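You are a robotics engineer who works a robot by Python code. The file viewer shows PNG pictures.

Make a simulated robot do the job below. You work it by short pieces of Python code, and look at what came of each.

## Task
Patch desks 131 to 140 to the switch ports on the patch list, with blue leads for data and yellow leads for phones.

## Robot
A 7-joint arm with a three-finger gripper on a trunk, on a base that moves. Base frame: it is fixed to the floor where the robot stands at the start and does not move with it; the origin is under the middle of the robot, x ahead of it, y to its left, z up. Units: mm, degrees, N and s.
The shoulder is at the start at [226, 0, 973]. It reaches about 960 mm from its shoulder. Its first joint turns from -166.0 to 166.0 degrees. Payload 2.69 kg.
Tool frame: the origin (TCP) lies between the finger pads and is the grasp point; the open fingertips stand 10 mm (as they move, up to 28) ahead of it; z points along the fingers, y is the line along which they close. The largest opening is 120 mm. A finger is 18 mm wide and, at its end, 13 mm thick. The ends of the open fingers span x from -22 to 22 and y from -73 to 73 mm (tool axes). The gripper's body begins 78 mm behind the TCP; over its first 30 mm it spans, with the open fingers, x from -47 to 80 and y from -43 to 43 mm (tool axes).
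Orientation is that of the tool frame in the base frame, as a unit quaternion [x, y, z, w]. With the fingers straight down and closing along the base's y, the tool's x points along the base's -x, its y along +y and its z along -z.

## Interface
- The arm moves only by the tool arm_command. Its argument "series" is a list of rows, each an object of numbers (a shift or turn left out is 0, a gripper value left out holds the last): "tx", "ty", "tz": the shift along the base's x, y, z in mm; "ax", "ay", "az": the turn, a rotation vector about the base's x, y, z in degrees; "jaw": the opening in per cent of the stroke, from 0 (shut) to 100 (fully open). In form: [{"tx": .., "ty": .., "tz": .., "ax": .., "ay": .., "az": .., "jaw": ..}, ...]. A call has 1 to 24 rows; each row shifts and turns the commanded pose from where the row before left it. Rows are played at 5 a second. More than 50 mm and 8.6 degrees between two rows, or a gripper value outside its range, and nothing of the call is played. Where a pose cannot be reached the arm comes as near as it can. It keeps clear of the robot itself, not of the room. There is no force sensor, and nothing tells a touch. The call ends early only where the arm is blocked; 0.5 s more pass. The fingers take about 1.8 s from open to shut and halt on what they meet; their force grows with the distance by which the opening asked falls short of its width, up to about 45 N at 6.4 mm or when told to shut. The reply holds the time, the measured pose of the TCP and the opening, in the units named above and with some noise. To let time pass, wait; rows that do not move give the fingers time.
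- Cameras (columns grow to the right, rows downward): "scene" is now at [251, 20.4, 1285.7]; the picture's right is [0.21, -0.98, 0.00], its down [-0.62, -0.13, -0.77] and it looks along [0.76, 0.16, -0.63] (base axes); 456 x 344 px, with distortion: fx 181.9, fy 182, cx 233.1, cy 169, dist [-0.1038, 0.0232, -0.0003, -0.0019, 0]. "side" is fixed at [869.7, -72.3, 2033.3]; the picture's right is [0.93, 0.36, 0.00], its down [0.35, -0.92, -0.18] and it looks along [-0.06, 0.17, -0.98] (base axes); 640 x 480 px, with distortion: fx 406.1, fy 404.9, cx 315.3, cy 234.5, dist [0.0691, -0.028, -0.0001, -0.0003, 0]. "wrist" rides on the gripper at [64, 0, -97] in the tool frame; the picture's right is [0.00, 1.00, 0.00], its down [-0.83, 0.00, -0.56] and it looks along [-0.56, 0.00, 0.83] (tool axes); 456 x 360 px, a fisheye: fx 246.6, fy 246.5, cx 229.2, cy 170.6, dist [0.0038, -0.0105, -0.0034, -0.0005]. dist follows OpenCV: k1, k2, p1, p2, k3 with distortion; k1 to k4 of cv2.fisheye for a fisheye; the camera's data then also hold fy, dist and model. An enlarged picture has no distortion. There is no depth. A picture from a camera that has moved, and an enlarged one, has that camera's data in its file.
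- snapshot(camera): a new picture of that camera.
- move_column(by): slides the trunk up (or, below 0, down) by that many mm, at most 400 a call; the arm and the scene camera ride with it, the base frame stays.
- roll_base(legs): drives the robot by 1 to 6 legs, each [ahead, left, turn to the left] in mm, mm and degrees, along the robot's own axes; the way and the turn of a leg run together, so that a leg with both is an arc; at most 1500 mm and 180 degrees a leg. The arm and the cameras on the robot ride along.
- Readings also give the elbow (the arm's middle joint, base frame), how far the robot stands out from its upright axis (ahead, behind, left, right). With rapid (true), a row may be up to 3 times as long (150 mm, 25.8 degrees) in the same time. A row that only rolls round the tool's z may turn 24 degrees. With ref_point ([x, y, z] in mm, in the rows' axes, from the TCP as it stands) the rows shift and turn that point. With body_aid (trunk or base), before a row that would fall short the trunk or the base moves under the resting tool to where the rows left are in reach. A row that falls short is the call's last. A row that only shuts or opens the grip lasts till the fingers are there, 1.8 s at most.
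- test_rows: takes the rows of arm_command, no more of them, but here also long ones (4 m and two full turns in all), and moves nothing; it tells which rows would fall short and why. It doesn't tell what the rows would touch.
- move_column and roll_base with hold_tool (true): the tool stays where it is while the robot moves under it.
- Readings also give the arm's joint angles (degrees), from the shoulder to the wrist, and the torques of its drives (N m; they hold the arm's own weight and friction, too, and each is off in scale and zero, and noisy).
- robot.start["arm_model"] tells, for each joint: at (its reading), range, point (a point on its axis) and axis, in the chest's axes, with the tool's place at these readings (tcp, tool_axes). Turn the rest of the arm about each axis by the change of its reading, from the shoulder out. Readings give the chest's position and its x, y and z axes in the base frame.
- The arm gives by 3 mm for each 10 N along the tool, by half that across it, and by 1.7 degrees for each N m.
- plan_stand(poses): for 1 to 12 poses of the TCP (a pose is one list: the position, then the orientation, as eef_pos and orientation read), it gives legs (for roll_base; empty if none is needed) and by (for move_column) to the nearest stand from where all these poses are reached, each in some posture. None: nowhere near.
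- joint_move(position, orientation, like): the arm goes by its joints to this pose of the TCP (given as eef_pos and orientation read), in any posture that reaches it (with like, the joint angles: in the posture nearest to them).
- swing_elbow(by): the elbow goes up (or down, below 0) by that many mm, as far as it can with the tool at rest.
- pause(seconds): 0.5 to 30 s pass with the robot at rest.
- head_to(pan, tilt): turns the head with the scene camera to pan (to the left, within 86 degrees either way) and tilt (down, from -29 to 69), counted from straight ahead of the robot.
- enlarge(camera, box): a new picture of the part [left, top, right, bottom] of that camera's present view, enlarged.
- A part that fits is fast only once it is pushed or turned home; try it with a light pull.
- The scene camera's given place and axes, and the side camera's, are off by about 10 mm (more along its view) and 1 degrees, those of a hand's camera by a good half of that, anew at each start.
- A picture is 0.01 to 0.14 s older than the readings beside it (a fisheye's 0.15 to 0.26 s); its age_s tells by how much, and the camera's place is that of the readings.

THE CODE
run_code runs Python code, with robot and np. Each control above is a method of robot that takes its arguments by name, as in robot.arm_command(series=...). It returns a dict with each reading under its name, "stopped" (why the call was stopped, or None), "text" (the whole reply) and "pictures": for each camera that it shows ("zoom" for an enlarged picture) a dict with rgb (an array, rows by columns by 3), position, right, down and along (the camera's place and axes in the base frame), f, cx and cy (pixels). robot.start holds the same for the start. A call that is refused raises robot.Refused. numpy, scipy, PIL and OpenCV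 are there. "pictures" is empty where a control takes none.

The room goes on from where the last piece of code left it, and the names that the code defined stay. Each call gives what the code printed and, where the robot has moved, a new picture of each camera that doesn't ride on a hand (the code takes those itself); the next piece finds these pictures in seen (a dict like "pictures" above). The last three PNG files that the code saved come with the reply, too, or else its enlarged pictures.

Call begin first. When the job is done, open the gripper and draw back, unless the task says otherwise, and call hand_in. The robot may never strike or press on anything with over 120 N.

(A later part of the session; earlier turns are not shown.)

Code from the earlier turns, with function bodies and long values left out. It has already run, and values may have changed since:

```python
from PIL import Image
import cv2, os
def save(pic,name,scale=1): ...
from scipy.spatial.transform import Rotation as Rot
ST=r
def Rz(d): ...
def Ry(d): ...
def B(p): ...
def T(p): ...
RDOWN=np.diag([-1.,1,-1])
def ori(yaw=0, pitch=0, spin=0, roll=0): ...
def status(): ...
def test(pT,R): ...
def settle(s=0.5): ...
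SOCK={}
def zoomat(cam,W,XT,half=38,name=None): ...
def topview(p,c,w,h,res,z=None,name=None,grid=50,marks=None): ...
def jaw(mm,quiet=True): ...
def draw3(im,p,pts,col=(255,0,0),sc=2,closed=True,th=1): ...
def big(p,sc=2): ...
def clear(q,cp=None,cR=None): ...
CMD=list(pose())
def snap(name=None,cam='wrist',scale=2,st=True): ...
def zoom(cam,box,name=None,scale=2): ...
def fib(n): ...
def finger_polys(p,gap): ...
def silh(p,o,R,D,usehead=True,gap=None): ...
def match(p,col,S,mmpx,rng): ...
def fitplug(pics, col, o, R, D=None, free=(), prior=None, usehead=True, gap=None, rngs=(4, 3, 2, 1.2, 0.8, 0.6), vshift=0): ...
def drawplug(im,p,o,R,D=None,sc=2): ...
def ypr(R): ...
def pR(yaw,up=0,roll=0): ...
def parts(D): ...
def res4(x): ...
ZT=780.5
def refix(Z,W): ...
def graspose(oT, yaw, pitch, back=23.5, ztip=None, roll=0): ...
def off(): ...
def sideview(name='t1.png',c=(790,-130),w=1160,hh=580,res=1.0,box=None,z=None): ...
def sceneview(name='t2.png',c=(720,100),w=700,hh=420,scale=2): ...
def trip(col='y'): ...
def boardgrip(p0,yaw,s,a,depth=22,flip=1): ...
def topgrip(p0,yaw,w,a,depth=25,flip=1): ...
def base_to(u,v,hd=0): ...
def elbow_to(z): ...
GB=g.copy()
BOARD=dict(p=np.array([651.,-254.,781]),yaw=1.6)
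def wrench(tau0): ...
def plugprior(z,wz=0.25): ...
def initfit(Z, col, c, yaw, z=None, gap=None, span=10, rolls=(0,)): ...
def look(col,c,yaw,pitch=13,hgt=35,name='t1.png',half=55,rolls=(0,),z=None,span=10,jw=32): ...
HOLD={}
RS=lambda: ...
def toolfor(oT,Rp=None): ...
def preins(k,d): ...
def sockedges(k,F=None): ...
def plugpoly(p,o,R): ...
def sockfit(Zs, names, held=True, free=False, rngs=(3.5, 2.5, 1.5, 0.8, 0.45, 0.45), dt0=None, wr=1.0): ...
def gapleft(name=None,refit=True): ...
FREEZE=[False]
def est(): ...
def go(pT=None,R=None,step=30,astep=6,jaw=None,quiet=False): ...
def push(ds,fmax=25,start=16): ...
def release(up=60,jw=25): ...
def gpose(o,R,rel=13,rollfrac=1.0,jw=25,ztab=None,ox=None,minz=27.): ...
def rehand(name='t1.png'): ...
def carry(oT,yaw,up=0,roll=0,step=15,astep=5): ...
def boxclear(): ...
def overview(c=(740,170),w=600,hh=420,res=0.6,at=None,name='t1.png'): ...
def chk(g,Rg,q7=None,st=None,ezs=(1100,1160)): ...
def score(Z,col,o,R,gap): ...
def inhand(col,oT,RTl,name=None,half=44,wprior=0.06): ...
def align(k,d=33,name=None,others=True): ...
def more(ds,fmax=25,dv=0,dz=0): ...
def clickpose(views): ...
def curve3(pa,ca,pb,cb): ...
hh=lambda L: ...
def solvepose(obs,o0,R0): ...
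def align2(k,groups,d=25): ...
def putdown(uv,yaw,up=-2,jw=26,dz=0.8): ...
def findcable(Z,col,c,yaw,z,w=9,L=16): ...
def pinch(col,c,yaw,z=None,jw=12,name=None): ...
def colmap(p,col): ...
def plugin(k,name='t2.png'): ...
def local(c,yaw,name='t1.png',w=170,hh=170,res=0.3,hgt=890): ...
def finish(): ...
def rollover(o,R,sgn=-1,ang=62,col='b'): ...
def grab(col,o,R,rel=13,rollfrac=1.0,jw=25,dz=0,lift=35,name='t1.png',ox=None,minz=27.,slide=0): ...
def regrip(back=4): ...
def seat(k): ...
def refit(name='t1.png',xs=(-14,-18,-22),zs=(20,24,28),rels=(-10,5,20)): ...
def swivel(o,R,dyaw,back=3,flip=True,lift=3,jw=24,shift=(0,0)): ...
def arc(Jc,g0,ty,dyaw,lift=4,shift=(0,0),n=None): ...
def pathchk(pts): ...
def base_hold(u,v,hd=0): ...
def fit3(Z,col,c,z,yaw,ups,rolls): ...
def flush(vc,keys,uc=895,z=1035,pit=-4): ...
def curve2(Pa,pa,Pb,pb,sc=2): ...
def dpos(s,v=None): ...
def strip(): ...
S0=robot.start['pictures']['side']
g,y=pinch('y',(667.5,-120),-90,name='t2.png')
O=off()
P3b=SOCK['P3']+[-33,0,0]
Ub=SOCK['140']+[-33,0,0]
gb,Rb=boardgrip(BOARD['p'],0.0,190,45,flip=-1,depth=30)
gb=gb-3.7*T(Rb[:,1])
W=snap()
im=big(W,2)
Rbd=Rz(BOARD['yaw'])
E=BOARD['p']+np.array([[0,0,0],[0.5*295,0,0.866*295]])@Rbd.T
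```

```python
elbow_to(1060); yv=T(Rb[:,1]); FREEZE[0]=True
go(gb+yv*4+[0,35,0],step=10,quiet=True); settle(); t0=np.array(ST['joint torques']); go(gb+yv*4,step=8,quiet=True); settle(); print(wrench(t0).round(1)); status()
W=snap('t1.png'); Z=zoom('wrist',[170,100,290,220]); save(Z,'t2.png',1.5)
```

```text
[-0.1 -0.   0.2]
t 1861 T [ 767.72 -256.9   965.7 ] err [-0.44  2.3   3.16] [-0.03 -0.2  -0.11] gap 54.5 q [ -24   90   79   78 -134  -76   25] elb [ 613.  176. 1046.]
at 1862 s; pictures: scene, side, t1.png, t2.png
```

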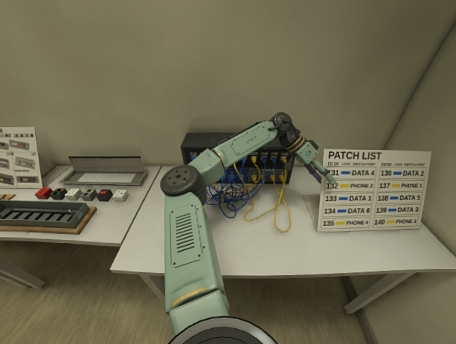

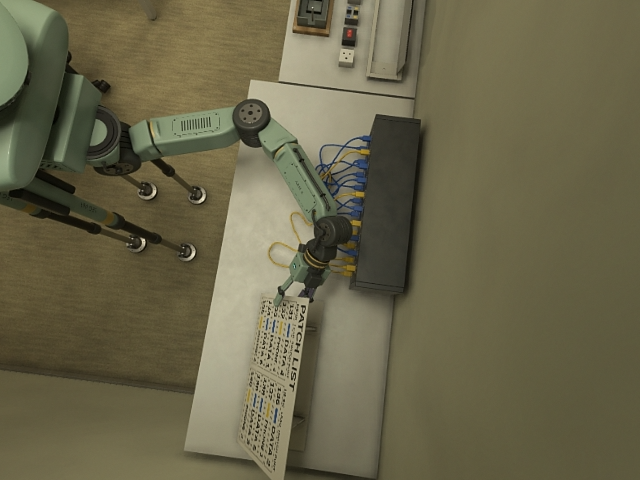

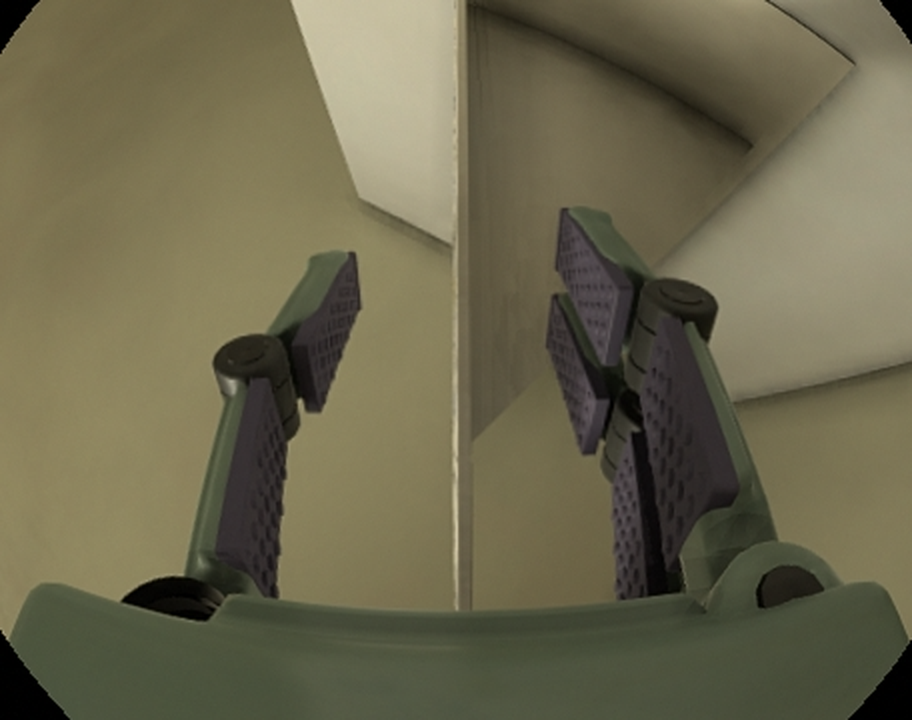

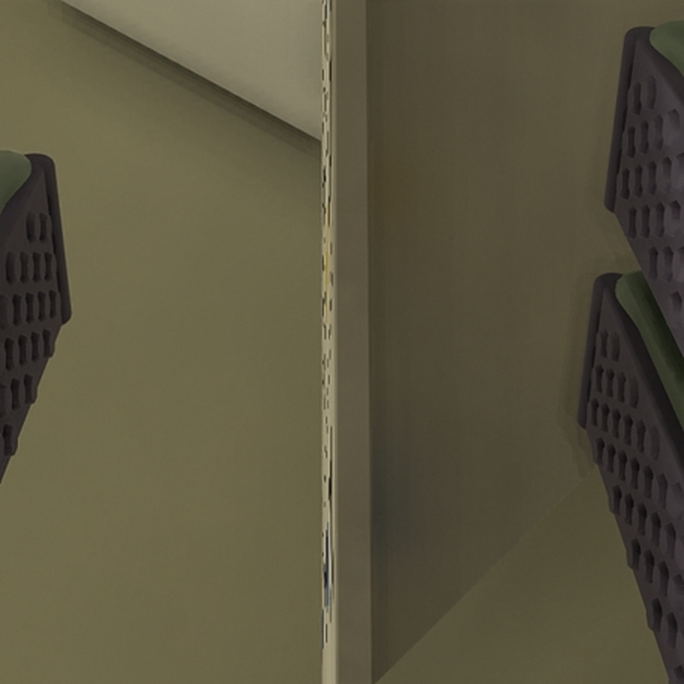

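```python
pg=gb+yv*5.6; go(pg,step=3,quiet=True); jaw(14); settle(); t0=np.array(ST['joint torques']); print('gap',jaw(0)); settle(); print('closing',wrench(t0).round(1))
for dv in (10,40,72):
    go(pg+[-dv*0.06,dv,0.3],step=6,quiet=True); settle(); print(dv,wrench(t0).round(1),ST['finger_gap'],T(ST['elbow']).round())
sceneview('t1.png',c=(760,-200),w=560,hh=300)
```

```text
gap 3.1
closing [ 0.4  0.6 -1.3]
10 [-1.   1.3 -1.6] 3.1 [ 612.  185. 1043.]
40 [-0.7 -0.8  0. ] 3.1 [ 603.  203. 1036.]
72 [-0.4  0.8 -1.3] 3.1 [ 593.  221. 1030.]
at 1871 s; pictures: scene, side, t1.png
```

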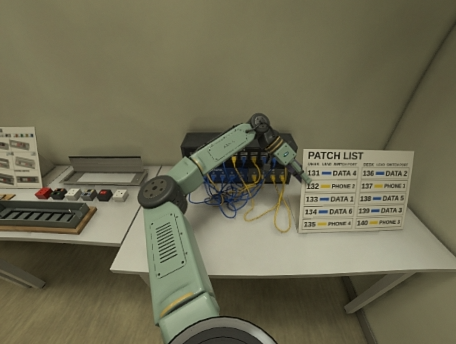

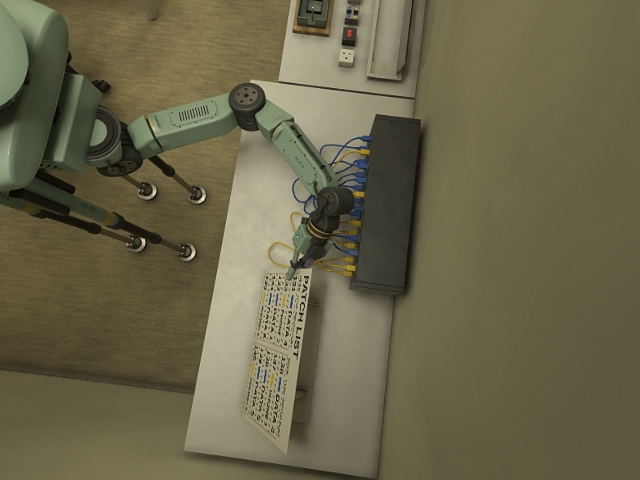

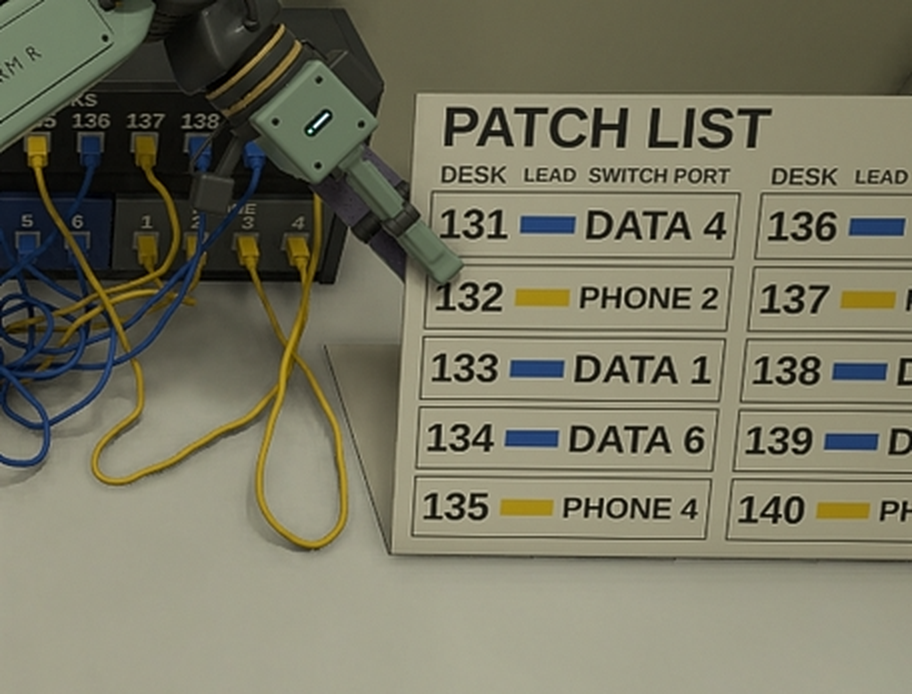

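```python
for du,dv in ((-15,80),(-16,105),(-16,130)):
    go(pg+[du,dv,0.3],step=5,quiet=True); settle(); print(dv,wrench(t0).round(1),ST['finger_gap'],T(ST['elbow']).round())
S=snap(cam='scene'); Z=zoomat('scene',S,[750,-110,800],50); save(Z,'t1.png',2); W=snap('t2.png')
```

```text
80 [-1.8 -1.  -1.3] 3.1 [ 590.  236. 1029.]
105 [-0.4 -0.4 -1.5] 3.1 [ 577.  252. 1028.]
130 [-1.  -0.4  0.5] 3.1 [ 563.  263. 1024.]
at 1877 s; pictures: scene, side, t1.png, t2.png
```

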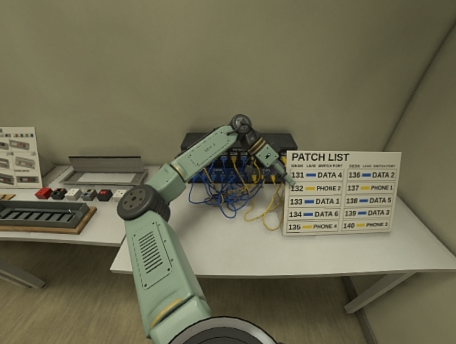

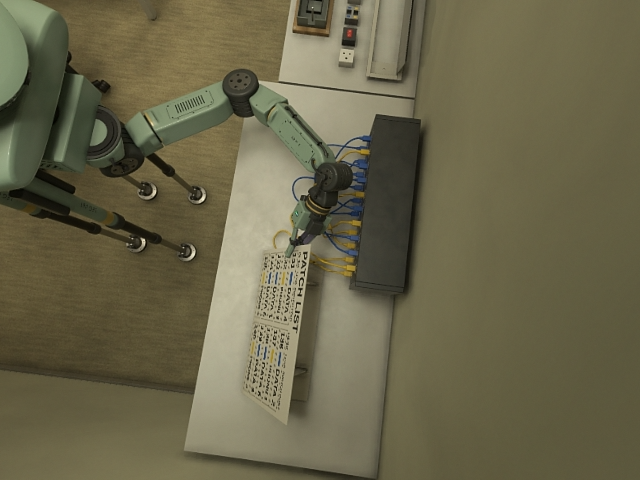

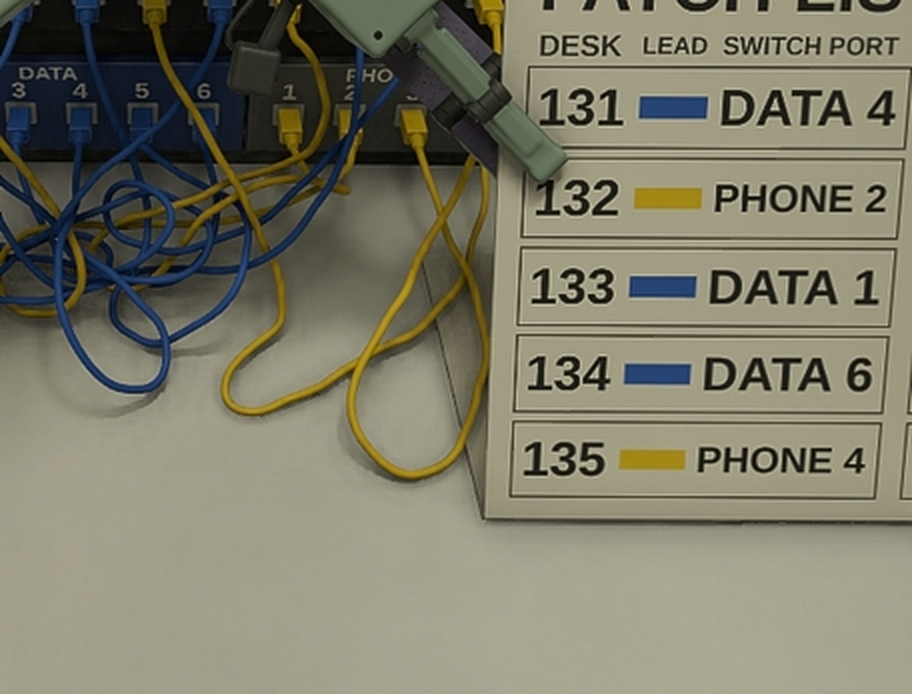

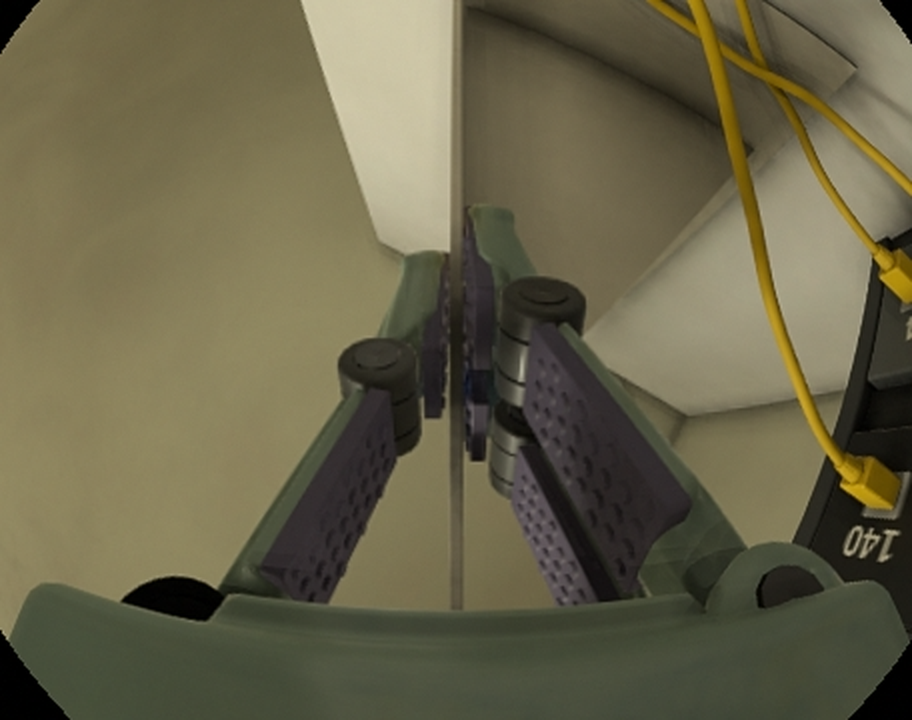

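```python
for du,dv in ((-15,150),(-14,170),(-12,188)):
    go(pg+[du,dv,0.3],step=5,quiet=True); settle(); F=wrench(t0); print(dv,F.round(1),ST['finger_gap'],T(ST['elbow']).round()); assert np.linalg.norm(F)<6
S=snap(cam='scene'); Z=zoomat('scene',S,[750,-60,800],50); save(Z,'t1.png',2); W=snap('t2.png')
```

```text
150 [-1.5 -0.4 -1.2] 3.1 [ 562.  276. 1018.]
170 [-1.8 -0.2 -1.2] 3.1 [ 552.  285. 1021.]
188 [-1.6  0.1 -1.8] 3.1 [ 550.  291. 1018.]
at 1883 s; pictures: scene, side, t1.png, t2.png
```

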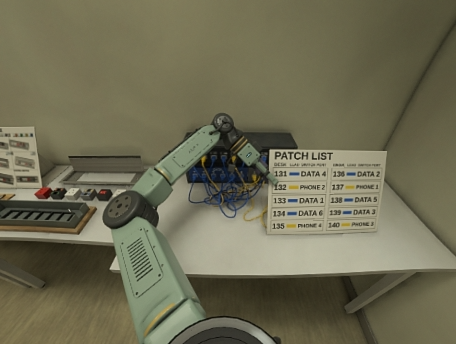

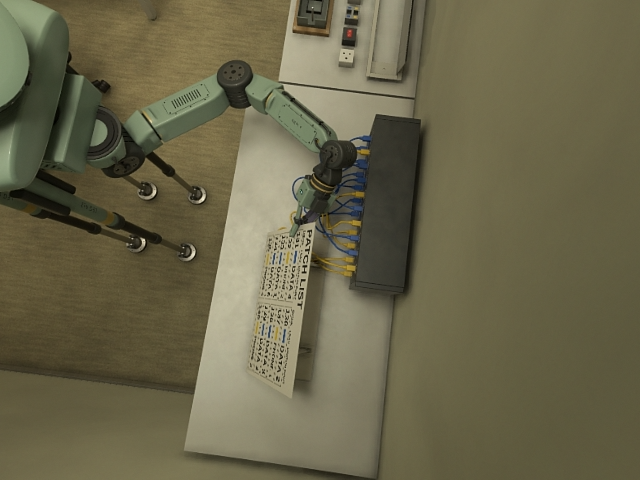

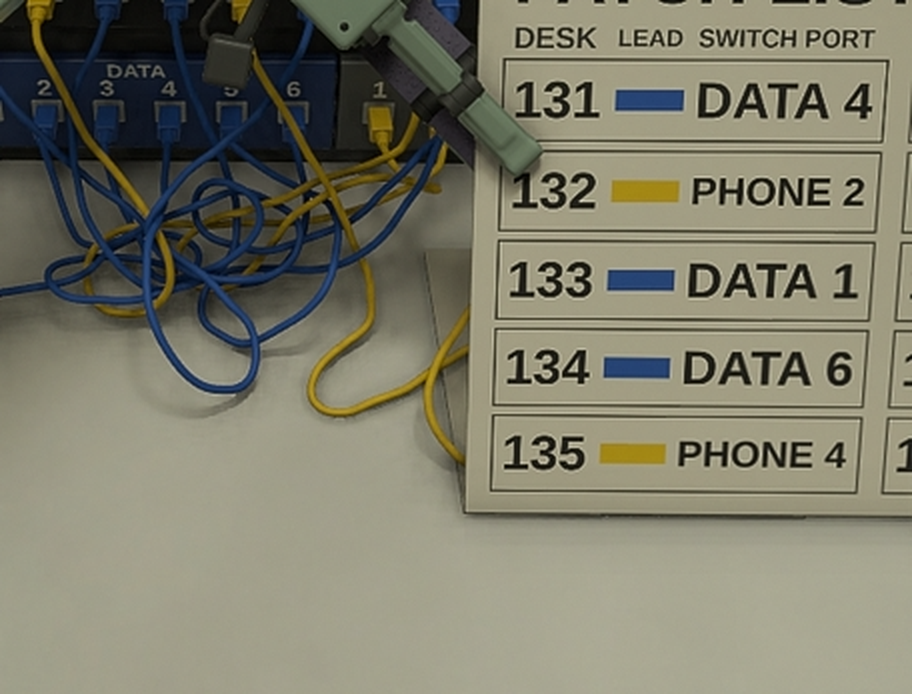

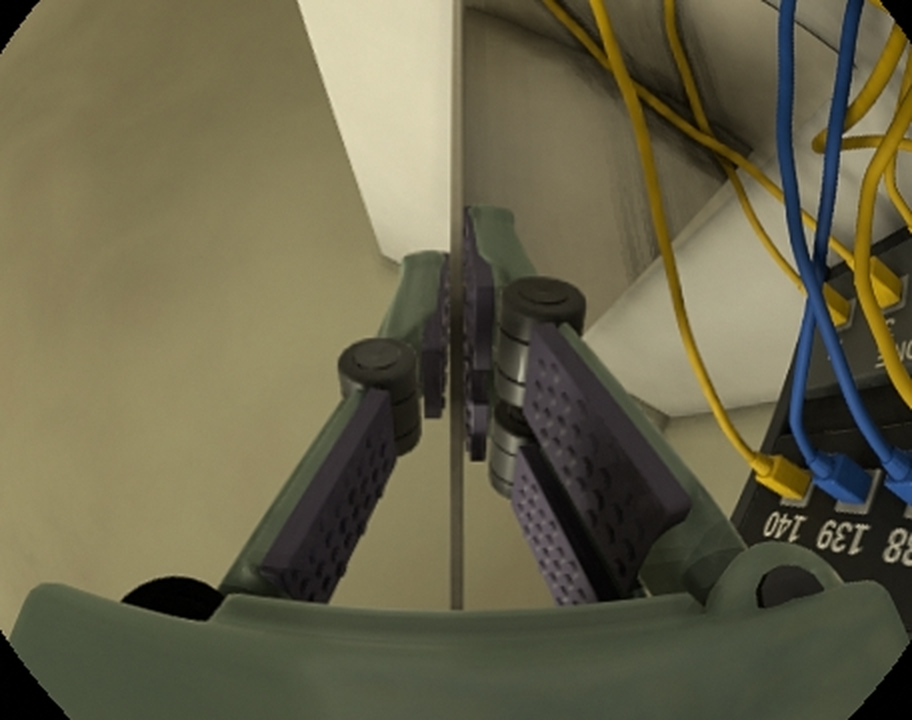

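```python
S1=snap(cam='side')
a=topview(S0,(760,-260),560,320,0.6,z=ZT+2); b=topview(S1,(760,-260),560,320,0.6,z=ZT+2)
Image.fromarray(np.vstack([a,b])).save('t1.png')
```

```text
at 1883 s; pictures: t1.png
```

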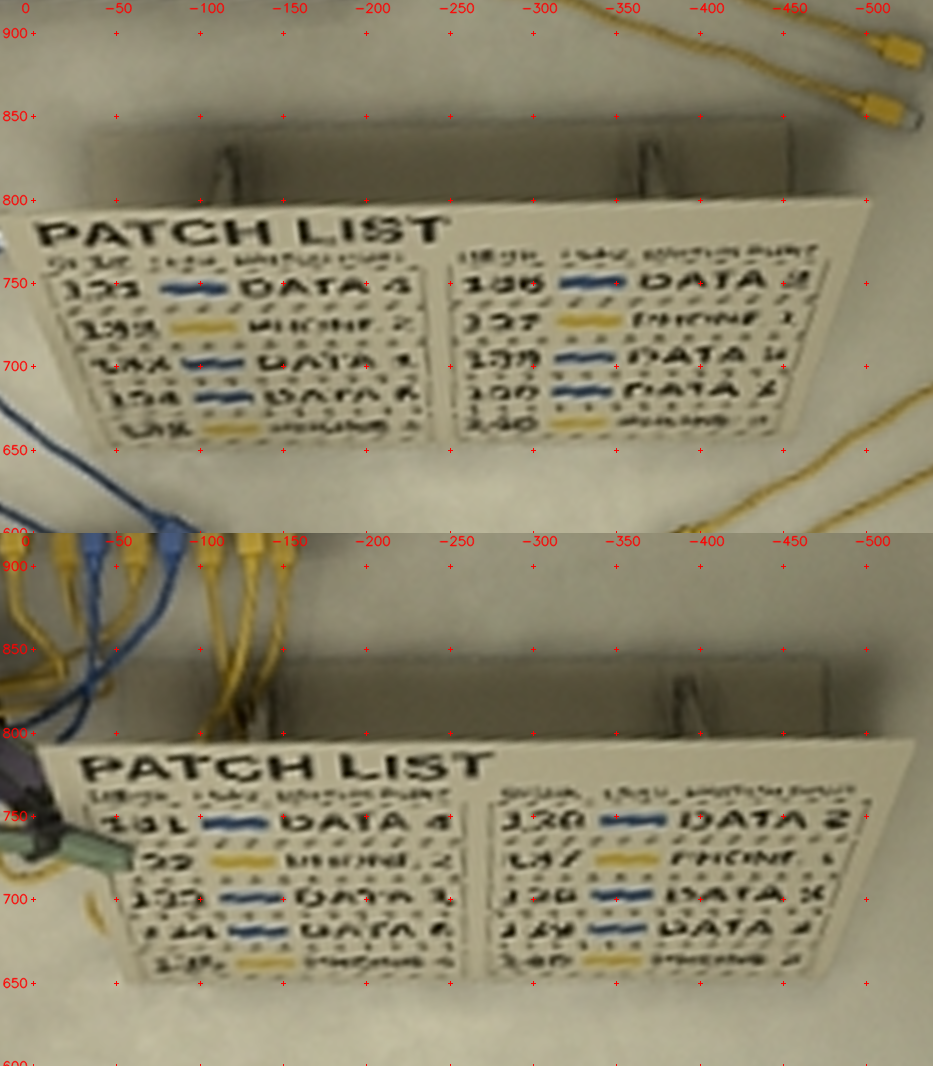

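```python
pe=pg+[-12,188,0]; go(pe,step=2,quiet=True); jaw(12); jaw(36); settle()
az=T(Rb[:,2]); go(pe-az*30+[0,15,0],step=8,quiet=True); go(pe-az*70+[0,35,15],step=10,quiet=True); FREEZE[0]=False
BOARD['p']=np.array([652.,-62,781]); BOARD['yaw']=0.4; print(clear(ST['joint angles'])); status()
go([780,90,1090],ori(-45,0),step=20,quiet=True); print(clear(ST['joint angles'])); elbow_to(1180); go([780,120,1090],ori(0,0),quiet=True); status()
S1=snap(cam='side'); b=topview(S1,(760,-260),560,320,0.6,z=ZT+2); Image.fromarray(np.vstack([a,b])).save('t1.png')
```

```text
{'board': 93, 'rack': 94, 'table': 192, 'wall': 164}
t 1890 T [ 781.79   15.9  1021.  ] err [-0.51  2.6   1.4 ] [-0.25 -0.08 -0.  ] gap 36.0 q [ -46   89   69   73 -137 -103   35] elb [ 547.  295. 1044.]
{'board': 160, 'rack': 186, 'table': 295, 'wall': 249}
t 1895 T [ 779.67  122.5  1092.5 ] err [-0.33  2.5   2.5 ] [ 0.21 -0.14  0.13] gap 36.0 q [ -54  119   76   81 -118 -106  -35] elb [ 483.  288. 1212.]
at 1895 s; pictures: scene, side, t1.png
```

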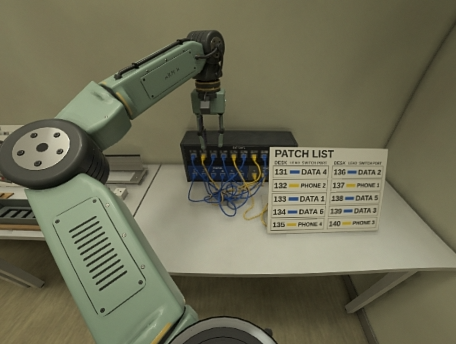

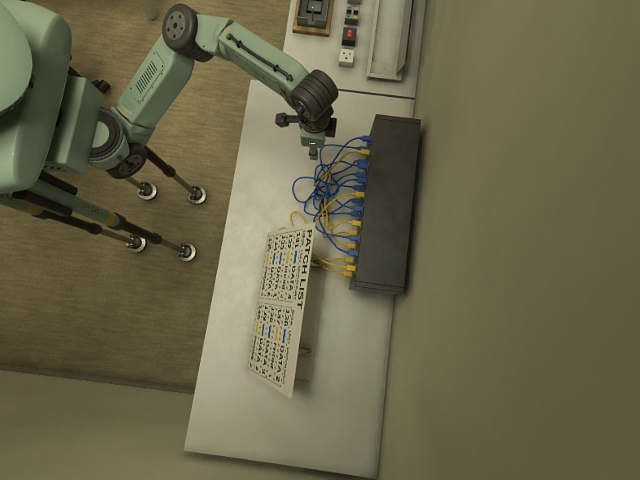

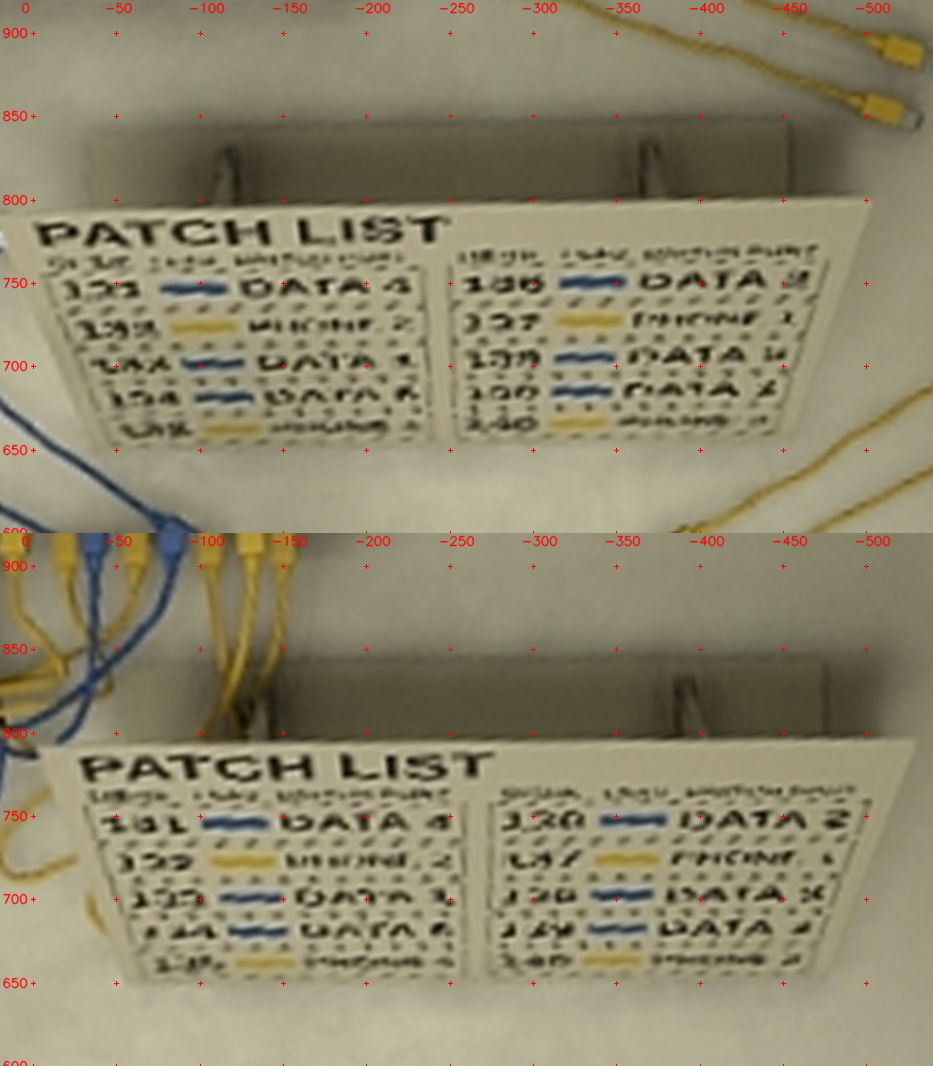

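```python
base_to(125,50); elbow_to(1200); R_={}
def fl(vc,keys,z=1040):
    ims=flush(vc,keys,z=z); cl=clear(ST['joint angles']); assert min(cl.values())>20,cl
    R_.update(zip(keys,ims))
fl(200,['131','132','133','D2','D3']); fl(150,['D1','D4']); fl(75,['134','135','136','D5','D6']); fl(-5,['137','138','P1'],z=1055); fl(-110,['139','140','P2','P3'],z=1065); fl(-150,['P4'],z=1065)
up=[R_[str(k)] for k in range(131,141)]; lo=[R_[k] for k in ['D1','D2','D3','D4','D5','D6','P1','P2','P3','P4']]
Image.fromarray(np.vstack([np.hstack(up[:5]),np.hstack(up[5:])])).save('t1.png'); Image.fromarray(np.vstack([np.hstack(lo[:5]),np.hstack(lo[5:])])).save('t2.png')
```

```text
base [126.    48.92] -0.09999999999999964
t 1897 T [ 863.39  111.59 1092.3 ] err [0. 0. 0.] [0. 0. 0.] gap 36.0 q [ -54  119   76   81 -118 -106  -35] elb [ 566.  281. 1210.]
at 1907 s; pictures: scene, side, t1.png, t2.png
```

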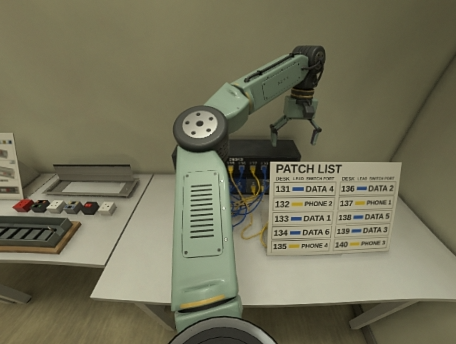

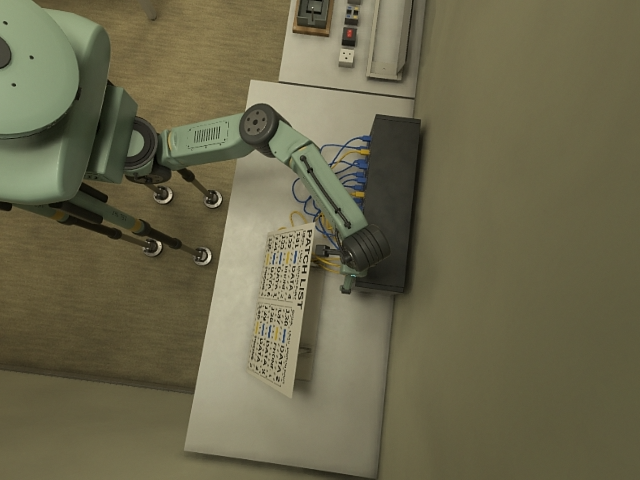

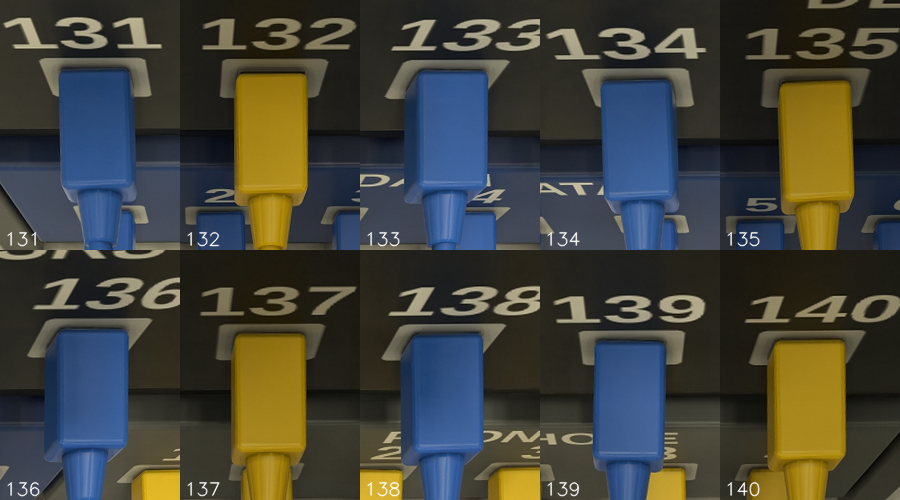

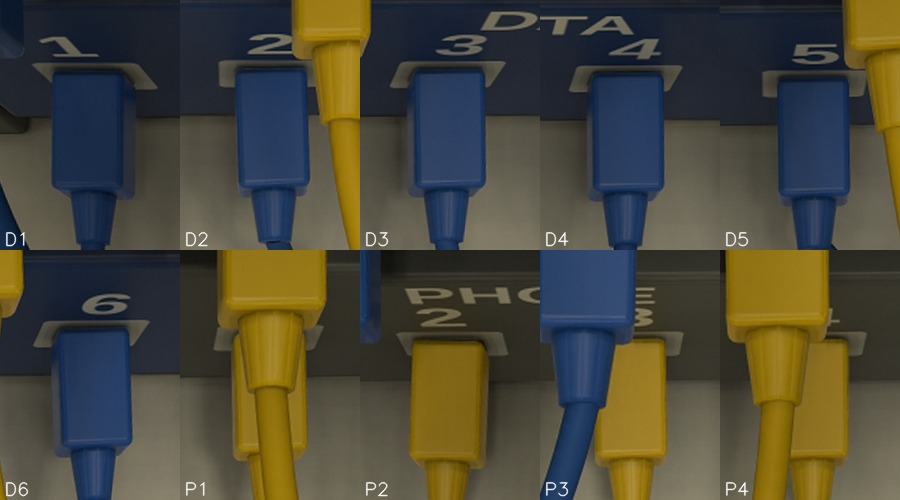

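```python
go([885,-20,1070],ori(0,0),quiet=True); go([875,150,1050],ori(0,0),jaw=28/1.2,quiet=True)
HOLD.update(col='y',o=np.array([-25.,0.6,27.]),R=RDOWN.T@Ry(5))
g,Rg=preins('132',0.3); go(g-off()+[-8,0,70],Rg,quiet=True); jaw(28); go(g-off()+[-4,0,28],step=8,quiet=True); print(clear(ST['joint angles']))
W=snap(); Z=zoomat('wrist',W,SOCK['132']+[-14,0,0],42)
o0=B(SOCK['132']); R0=pR(0,0,0)
o,R,_,q,_=fitplug([Z],'y',o0,R0,gap=ST['finger_gap']+1,usehead=False,prior=lambda a,b:np.r_[(a-o0)*0.1,Rot.from_matrix(b@R0.T).as_rotvec(degrees=True)*0.03],rngs=(3,2,1.2,0.8,0.6))
print(T(o)-SOCK['132'],ypr(R),q); save(Z,'t2.png',1.6); status()
```

```text
{'board': 216, 'rack': 31, 'table': 233, 'wall': 140}
[-1.81 -0.51  0.54] [ 0.19  0.4  -0.03] (109, 0.037)
t 1914 T [896.47 183.85 979.6 ] err [-1.42 -0.34 -1.09] [-0.13  0.05 -0.03] gap 28.0 q [ -60  106   79   87 -103  -98  -30] elb [ 556.  331. 1133.]
at 1914 s; pictures: scene, side, t2.png
```

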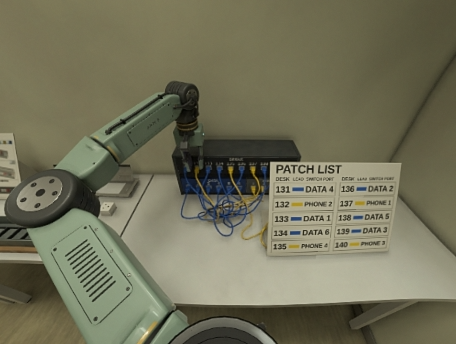

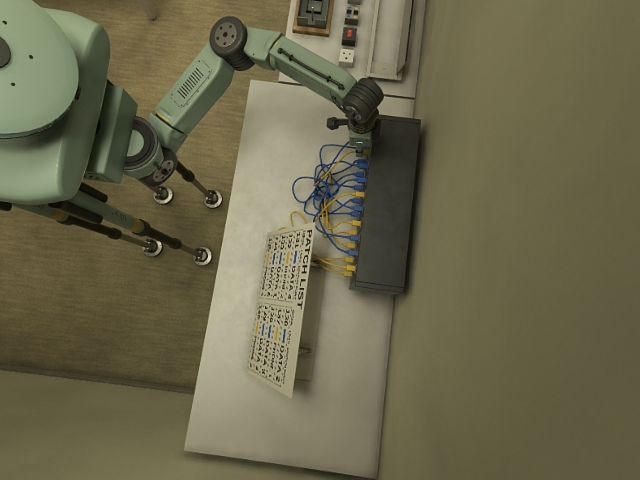

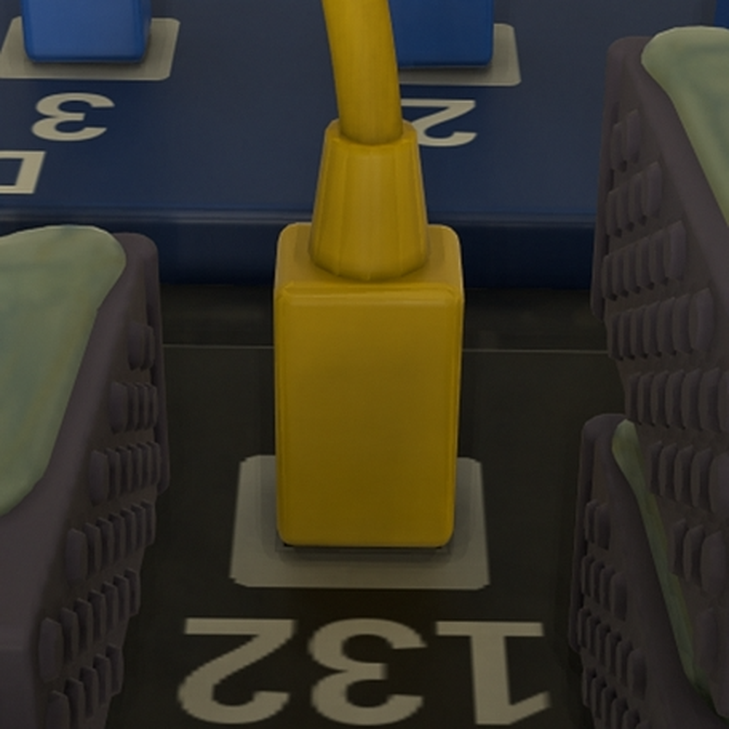

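```python
def repress(k,col,o,W,gap0,hold_z=27.):
    HOLD.update(col=col,o=np.array([-24.5,0.6,hold_z]),R=RDOWN.T@Ry(5),k=k)
    g,Rg=toolfor(T(o)); pn=T(CMD[0])+g-T(W['tcp']); print(pn-T(CMD[0]))
    FREEZE[0]=True; go(pn+[-1,0,10],Rg,step=6,quiet=True); settle(); t1=np.array(ST['joint torques']); go(pn,step=4,quiet=True); settle(); print('down',wrench(t1).round(1))
    t1=np.array(ST['joint torques']); jaw(17); jaw(12); print(jaw(6)); settle(); print('closing',wrench(t1).round(1)); gapleft()
    HOLD['home']=(pn+[gap0,0,0],Rg); HOLD['t0']=t1
    more([0,1,2,3,4,5,6],fmax=13); return gapleft('t1.png')
repress('132','y',o,W,0.8)
```

```text
[  3.52  -0.43 -27.52]
down [-0.2 -0.2  0.7]
14.7
closing [-0.3 -0.2  0.2]
gap left 0.8 slip [ 0.2  0.  -0.9] [-0.2  1.5 -0.4]
F 0:[ 3  0 -1] 1:[6 0 0] 2:[ 9 -1  0] 3:[9 0 0] 4:[12  0  0] 5:[16  0  0] gap 14.7
gap left 0.0 slip [ 0.2  0.  -1. ] [-0.2  1.4 -0.3]
at 1926 s; pictures: scene, side, t1.png
```

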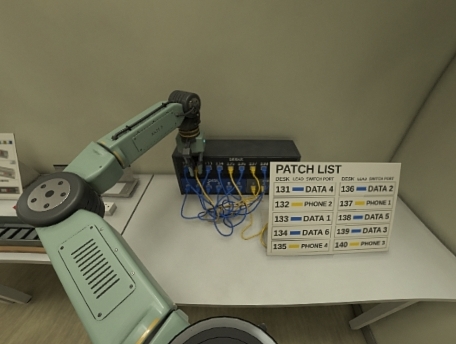

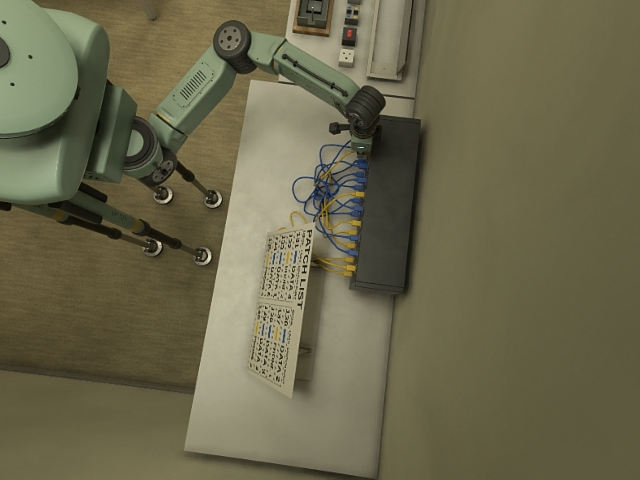

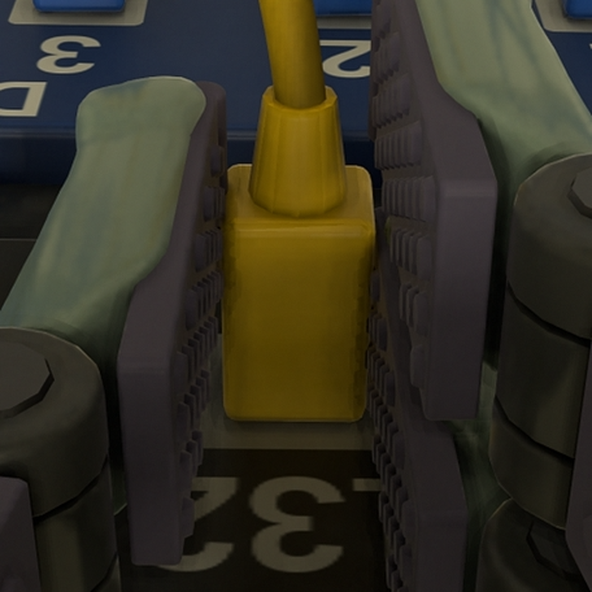

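```python
more([1,-1,-2]); print(gapleft()); more([1,4,1]); HOLD['home']=(HOLD['home'][0]+[0.8,0,0],HOLD['home'][1]); release(up=45,jw=28)
HOLD.update(o=np.array([-25.,0.6,27.]),R=RDOWN.T@Ry(5)); ims={}; lows={}
def closeup(k,kl):
    g,Rg=preins(k,0); go(g-off()+[-6,0,30],Rg,step=14,quiet=True); cl=clear(ST['joint angles']); assert min(cl.values())>12,cl
    W=snap(); Z=zoomat('wrist',W,SOCK[k]+[-4,0,3],24); im=cv2.resize(Z['rgb'],(260,260),interpolation=cv2.INTER_AREA); ims[k]=im
    for l in kl:
        Z=zoomat('wrist',W,SOCK[l]+[-6,0,3],14); lows[l]=cv2.resize(Z['rgb'],(260,260),interpolation=cv2.INTER_AREA)
for k,kl in (('131',['D2']),('132',['D1','D3']),('133',['D4']),('134',['D5']),('135',['D6']),('136',['P1'])): closeup(k,kl)
print(clear(ST['joint angles']))
for k in ('137','138','139','140'):
    g,Rg=preins(k,0); chk(g+[-6,0,30],Rg,None,None,ezs=(1140,))
Image.fromarray(np.hstack([ims[k] for k in ('131','132','133','134','135','136')])).save('t1.png')
Image.fromarray(np.hstack([lows[k] for k in ('D1','D2','D3','D4','D5','D6')])).save('t2.png')
```

```text
F 1:[ 6 -1  0] -1:[-2  0 -1] -2:[-2  0 -1] gap 14.7
gap left 0.2 slip [ 0.3  0.  -1.1] [-0.3  1.6 -0.1]
0.24999999999998845
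F 1:[ 6 -1 -1] 4:[13  0  0] 1:[ 6 -1 -1] gap 14.7
{'board': 66, 'rack': 33, 'table': 235, 'wall': 141}
None 1140 [ -39  107   79   89 -103  -98  -54] err 0.0 margin 17 {'board': 34, 'rack': 33, 'table': 231, 'wall': 140}
None 1140 [ -33  107   80   87 -103  -98  -57] err 0.0 margin 17 {'board': 23, 'rack': 33, 'table': 230, 'wall': 140}
None 1140 [ -28  107   80   85 -102  -98  -60] err 0.0 margin 17 {'board': 24, 'rack': 33, 'table': 229, 'wall': 140}
None 1140 [ -22  107   82   81 -102  -98  -62] err 0.0 margin 17 {'board': 23, 'rack': 33, 'table': 228, 'wall': 139}
at 1945 s; pictures: scene, side, t1.png, t2.png
```

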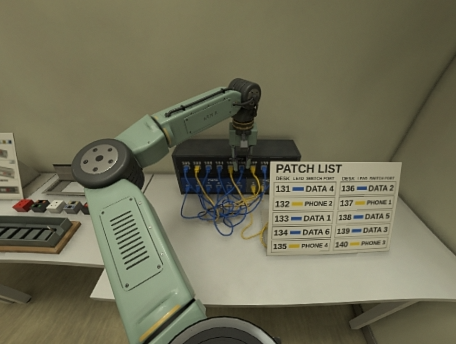

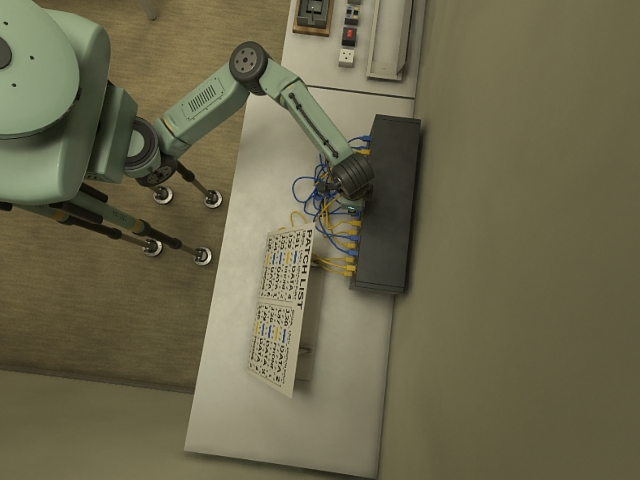

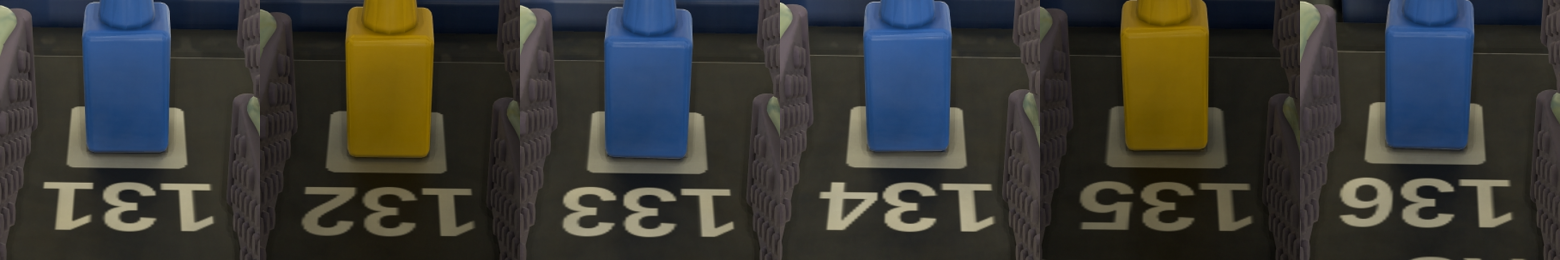

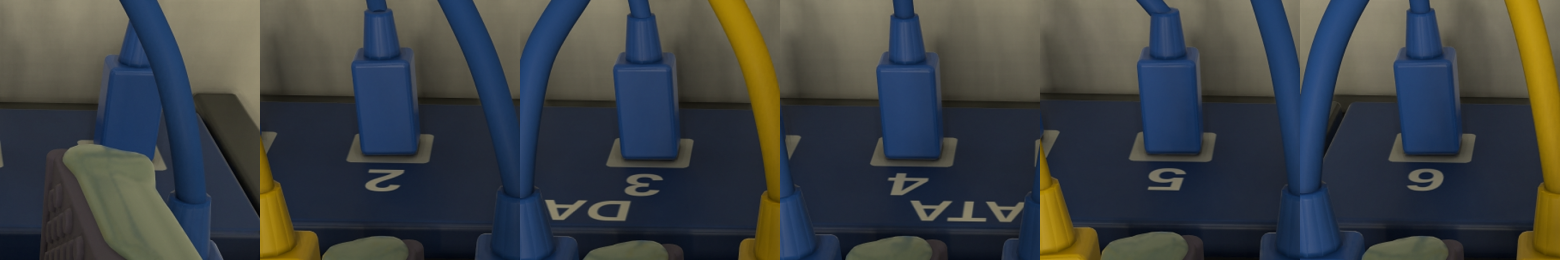

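```python
def closeup(k,kl,dz=45):
    g,Rg=preins(k,0); go(g-off()+[-4,0,dz],Rg,step=12,quiet=True); cl=clear(ST['joint angles']); assert min(cl.values())>15,cl
    W=snap(); Z=zoomat('wrist',W,SOCK[k]+[-4,0,3],22); ims[k]=cv2.resize(Z['rgb'],(300,300),interpolation=cv2.INTER_AREA)
    for l in kl:
        Z=zoomat('wrist',W,SOCK[l]+[-6,0,3],13); lows[l]=cv2.resize(Z['rgb'],(300,300),interpolation=cv2.INTER_AREA)
closeup('136',['P1']); closeup('137',['P2']); closeup('138',['P3']); closeup('139',['P4']); closeup('140',[])
go(T(CMD[0])+[0,0,60],step=15,quiet=True); go([880,150,1060],quiet=True); go([893,260,1000],step=20,quiet=True); W=snap(); Z=zoomat('wrist',W,SOCK['D1']+[-6,0,3],13); lows['D1']=cv2.resize(Z['rgb'],(300,300),interpolation=cv2.INTER_AREA)
go([850,250,1060],quiet=True)
Image.fromarray(np.vstack([np.hstack([ims[k] for k in ('136','137','138','139','140')]),np.hstack([lows[k] for k in ('D1','P1','P2','P3','P4')])])).save('t1.png')
```

```text
at 1960 s; pictures: scene, side, t1.png
```

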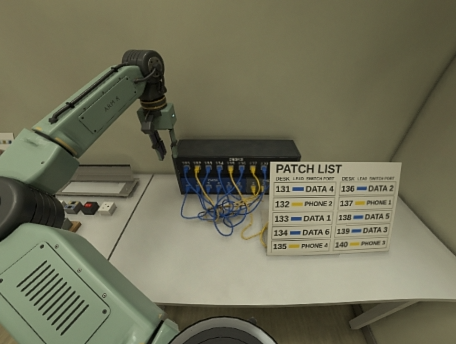

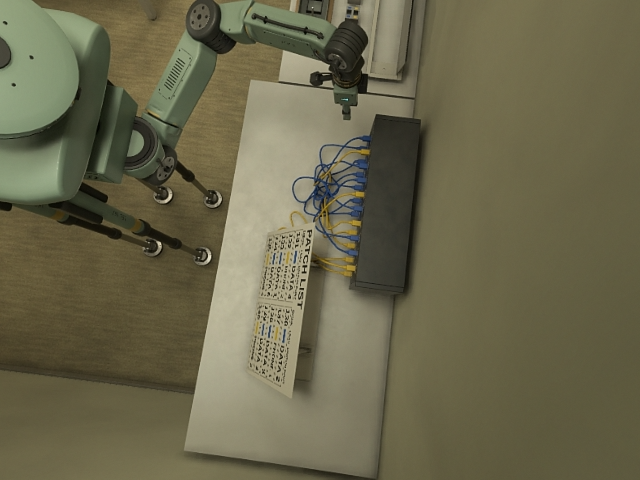

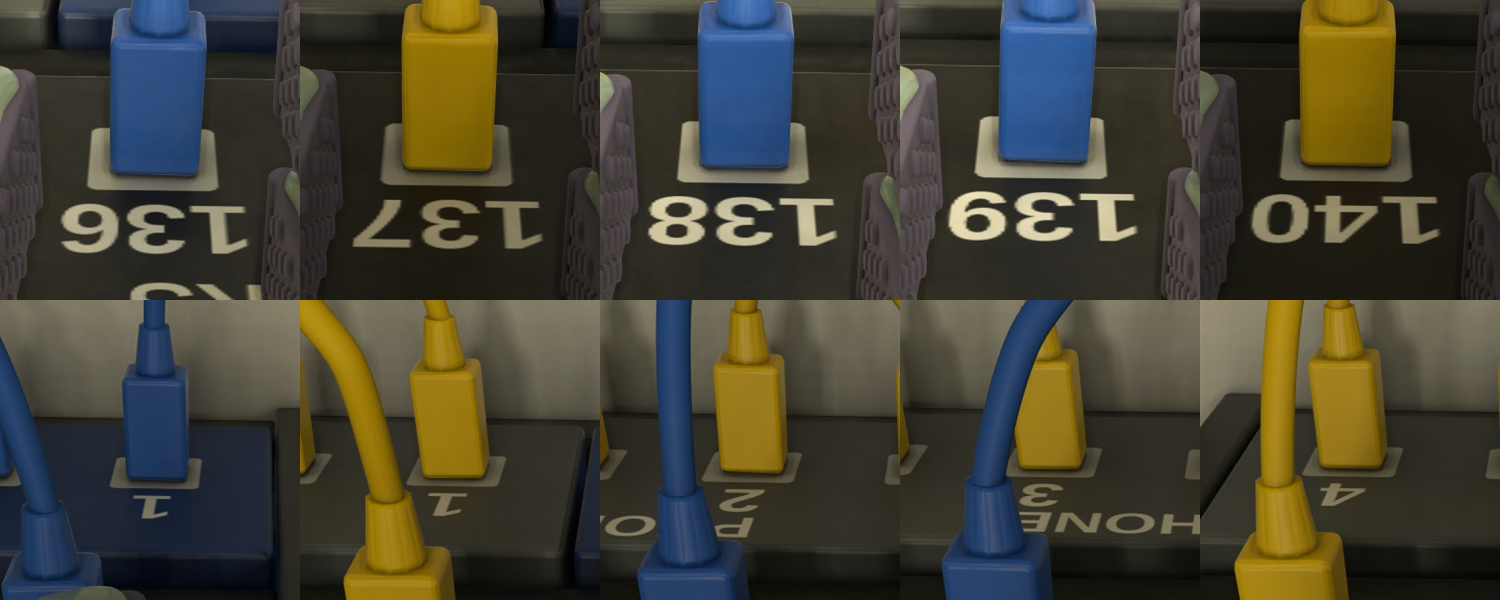

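```python
go([880,100,1070],ori(0,0),jaw=100,quiet=True); out=[]
for vc,ks in ((-12,['P1','P2']),(-100,['P2','P3'])):
    go([950,vc,1045],ori(0,0),quiet=True); cl=clear(ST['joint angles']); print(cl); W=snap()
    for k in ks:
        Z=zoomat('wrist',W,SOCK[k]+[-4,0,5],12); out.append(cv2.resize(Z['rgb'],(380,380),interpolation=cv2.INTER_AREA))
Image.fromarray(np.hstack(out)).save('t1.png'); go([880,60,1090],quiet=True)
```

```text
{'board': 121, 'rack': 88, 'table': 238, 'wall': 80}
{'board': 114, 'rack': 89, 'table': 239, 'wall': 81}
at 1967 s; pictures: scene, side, t1.png
```

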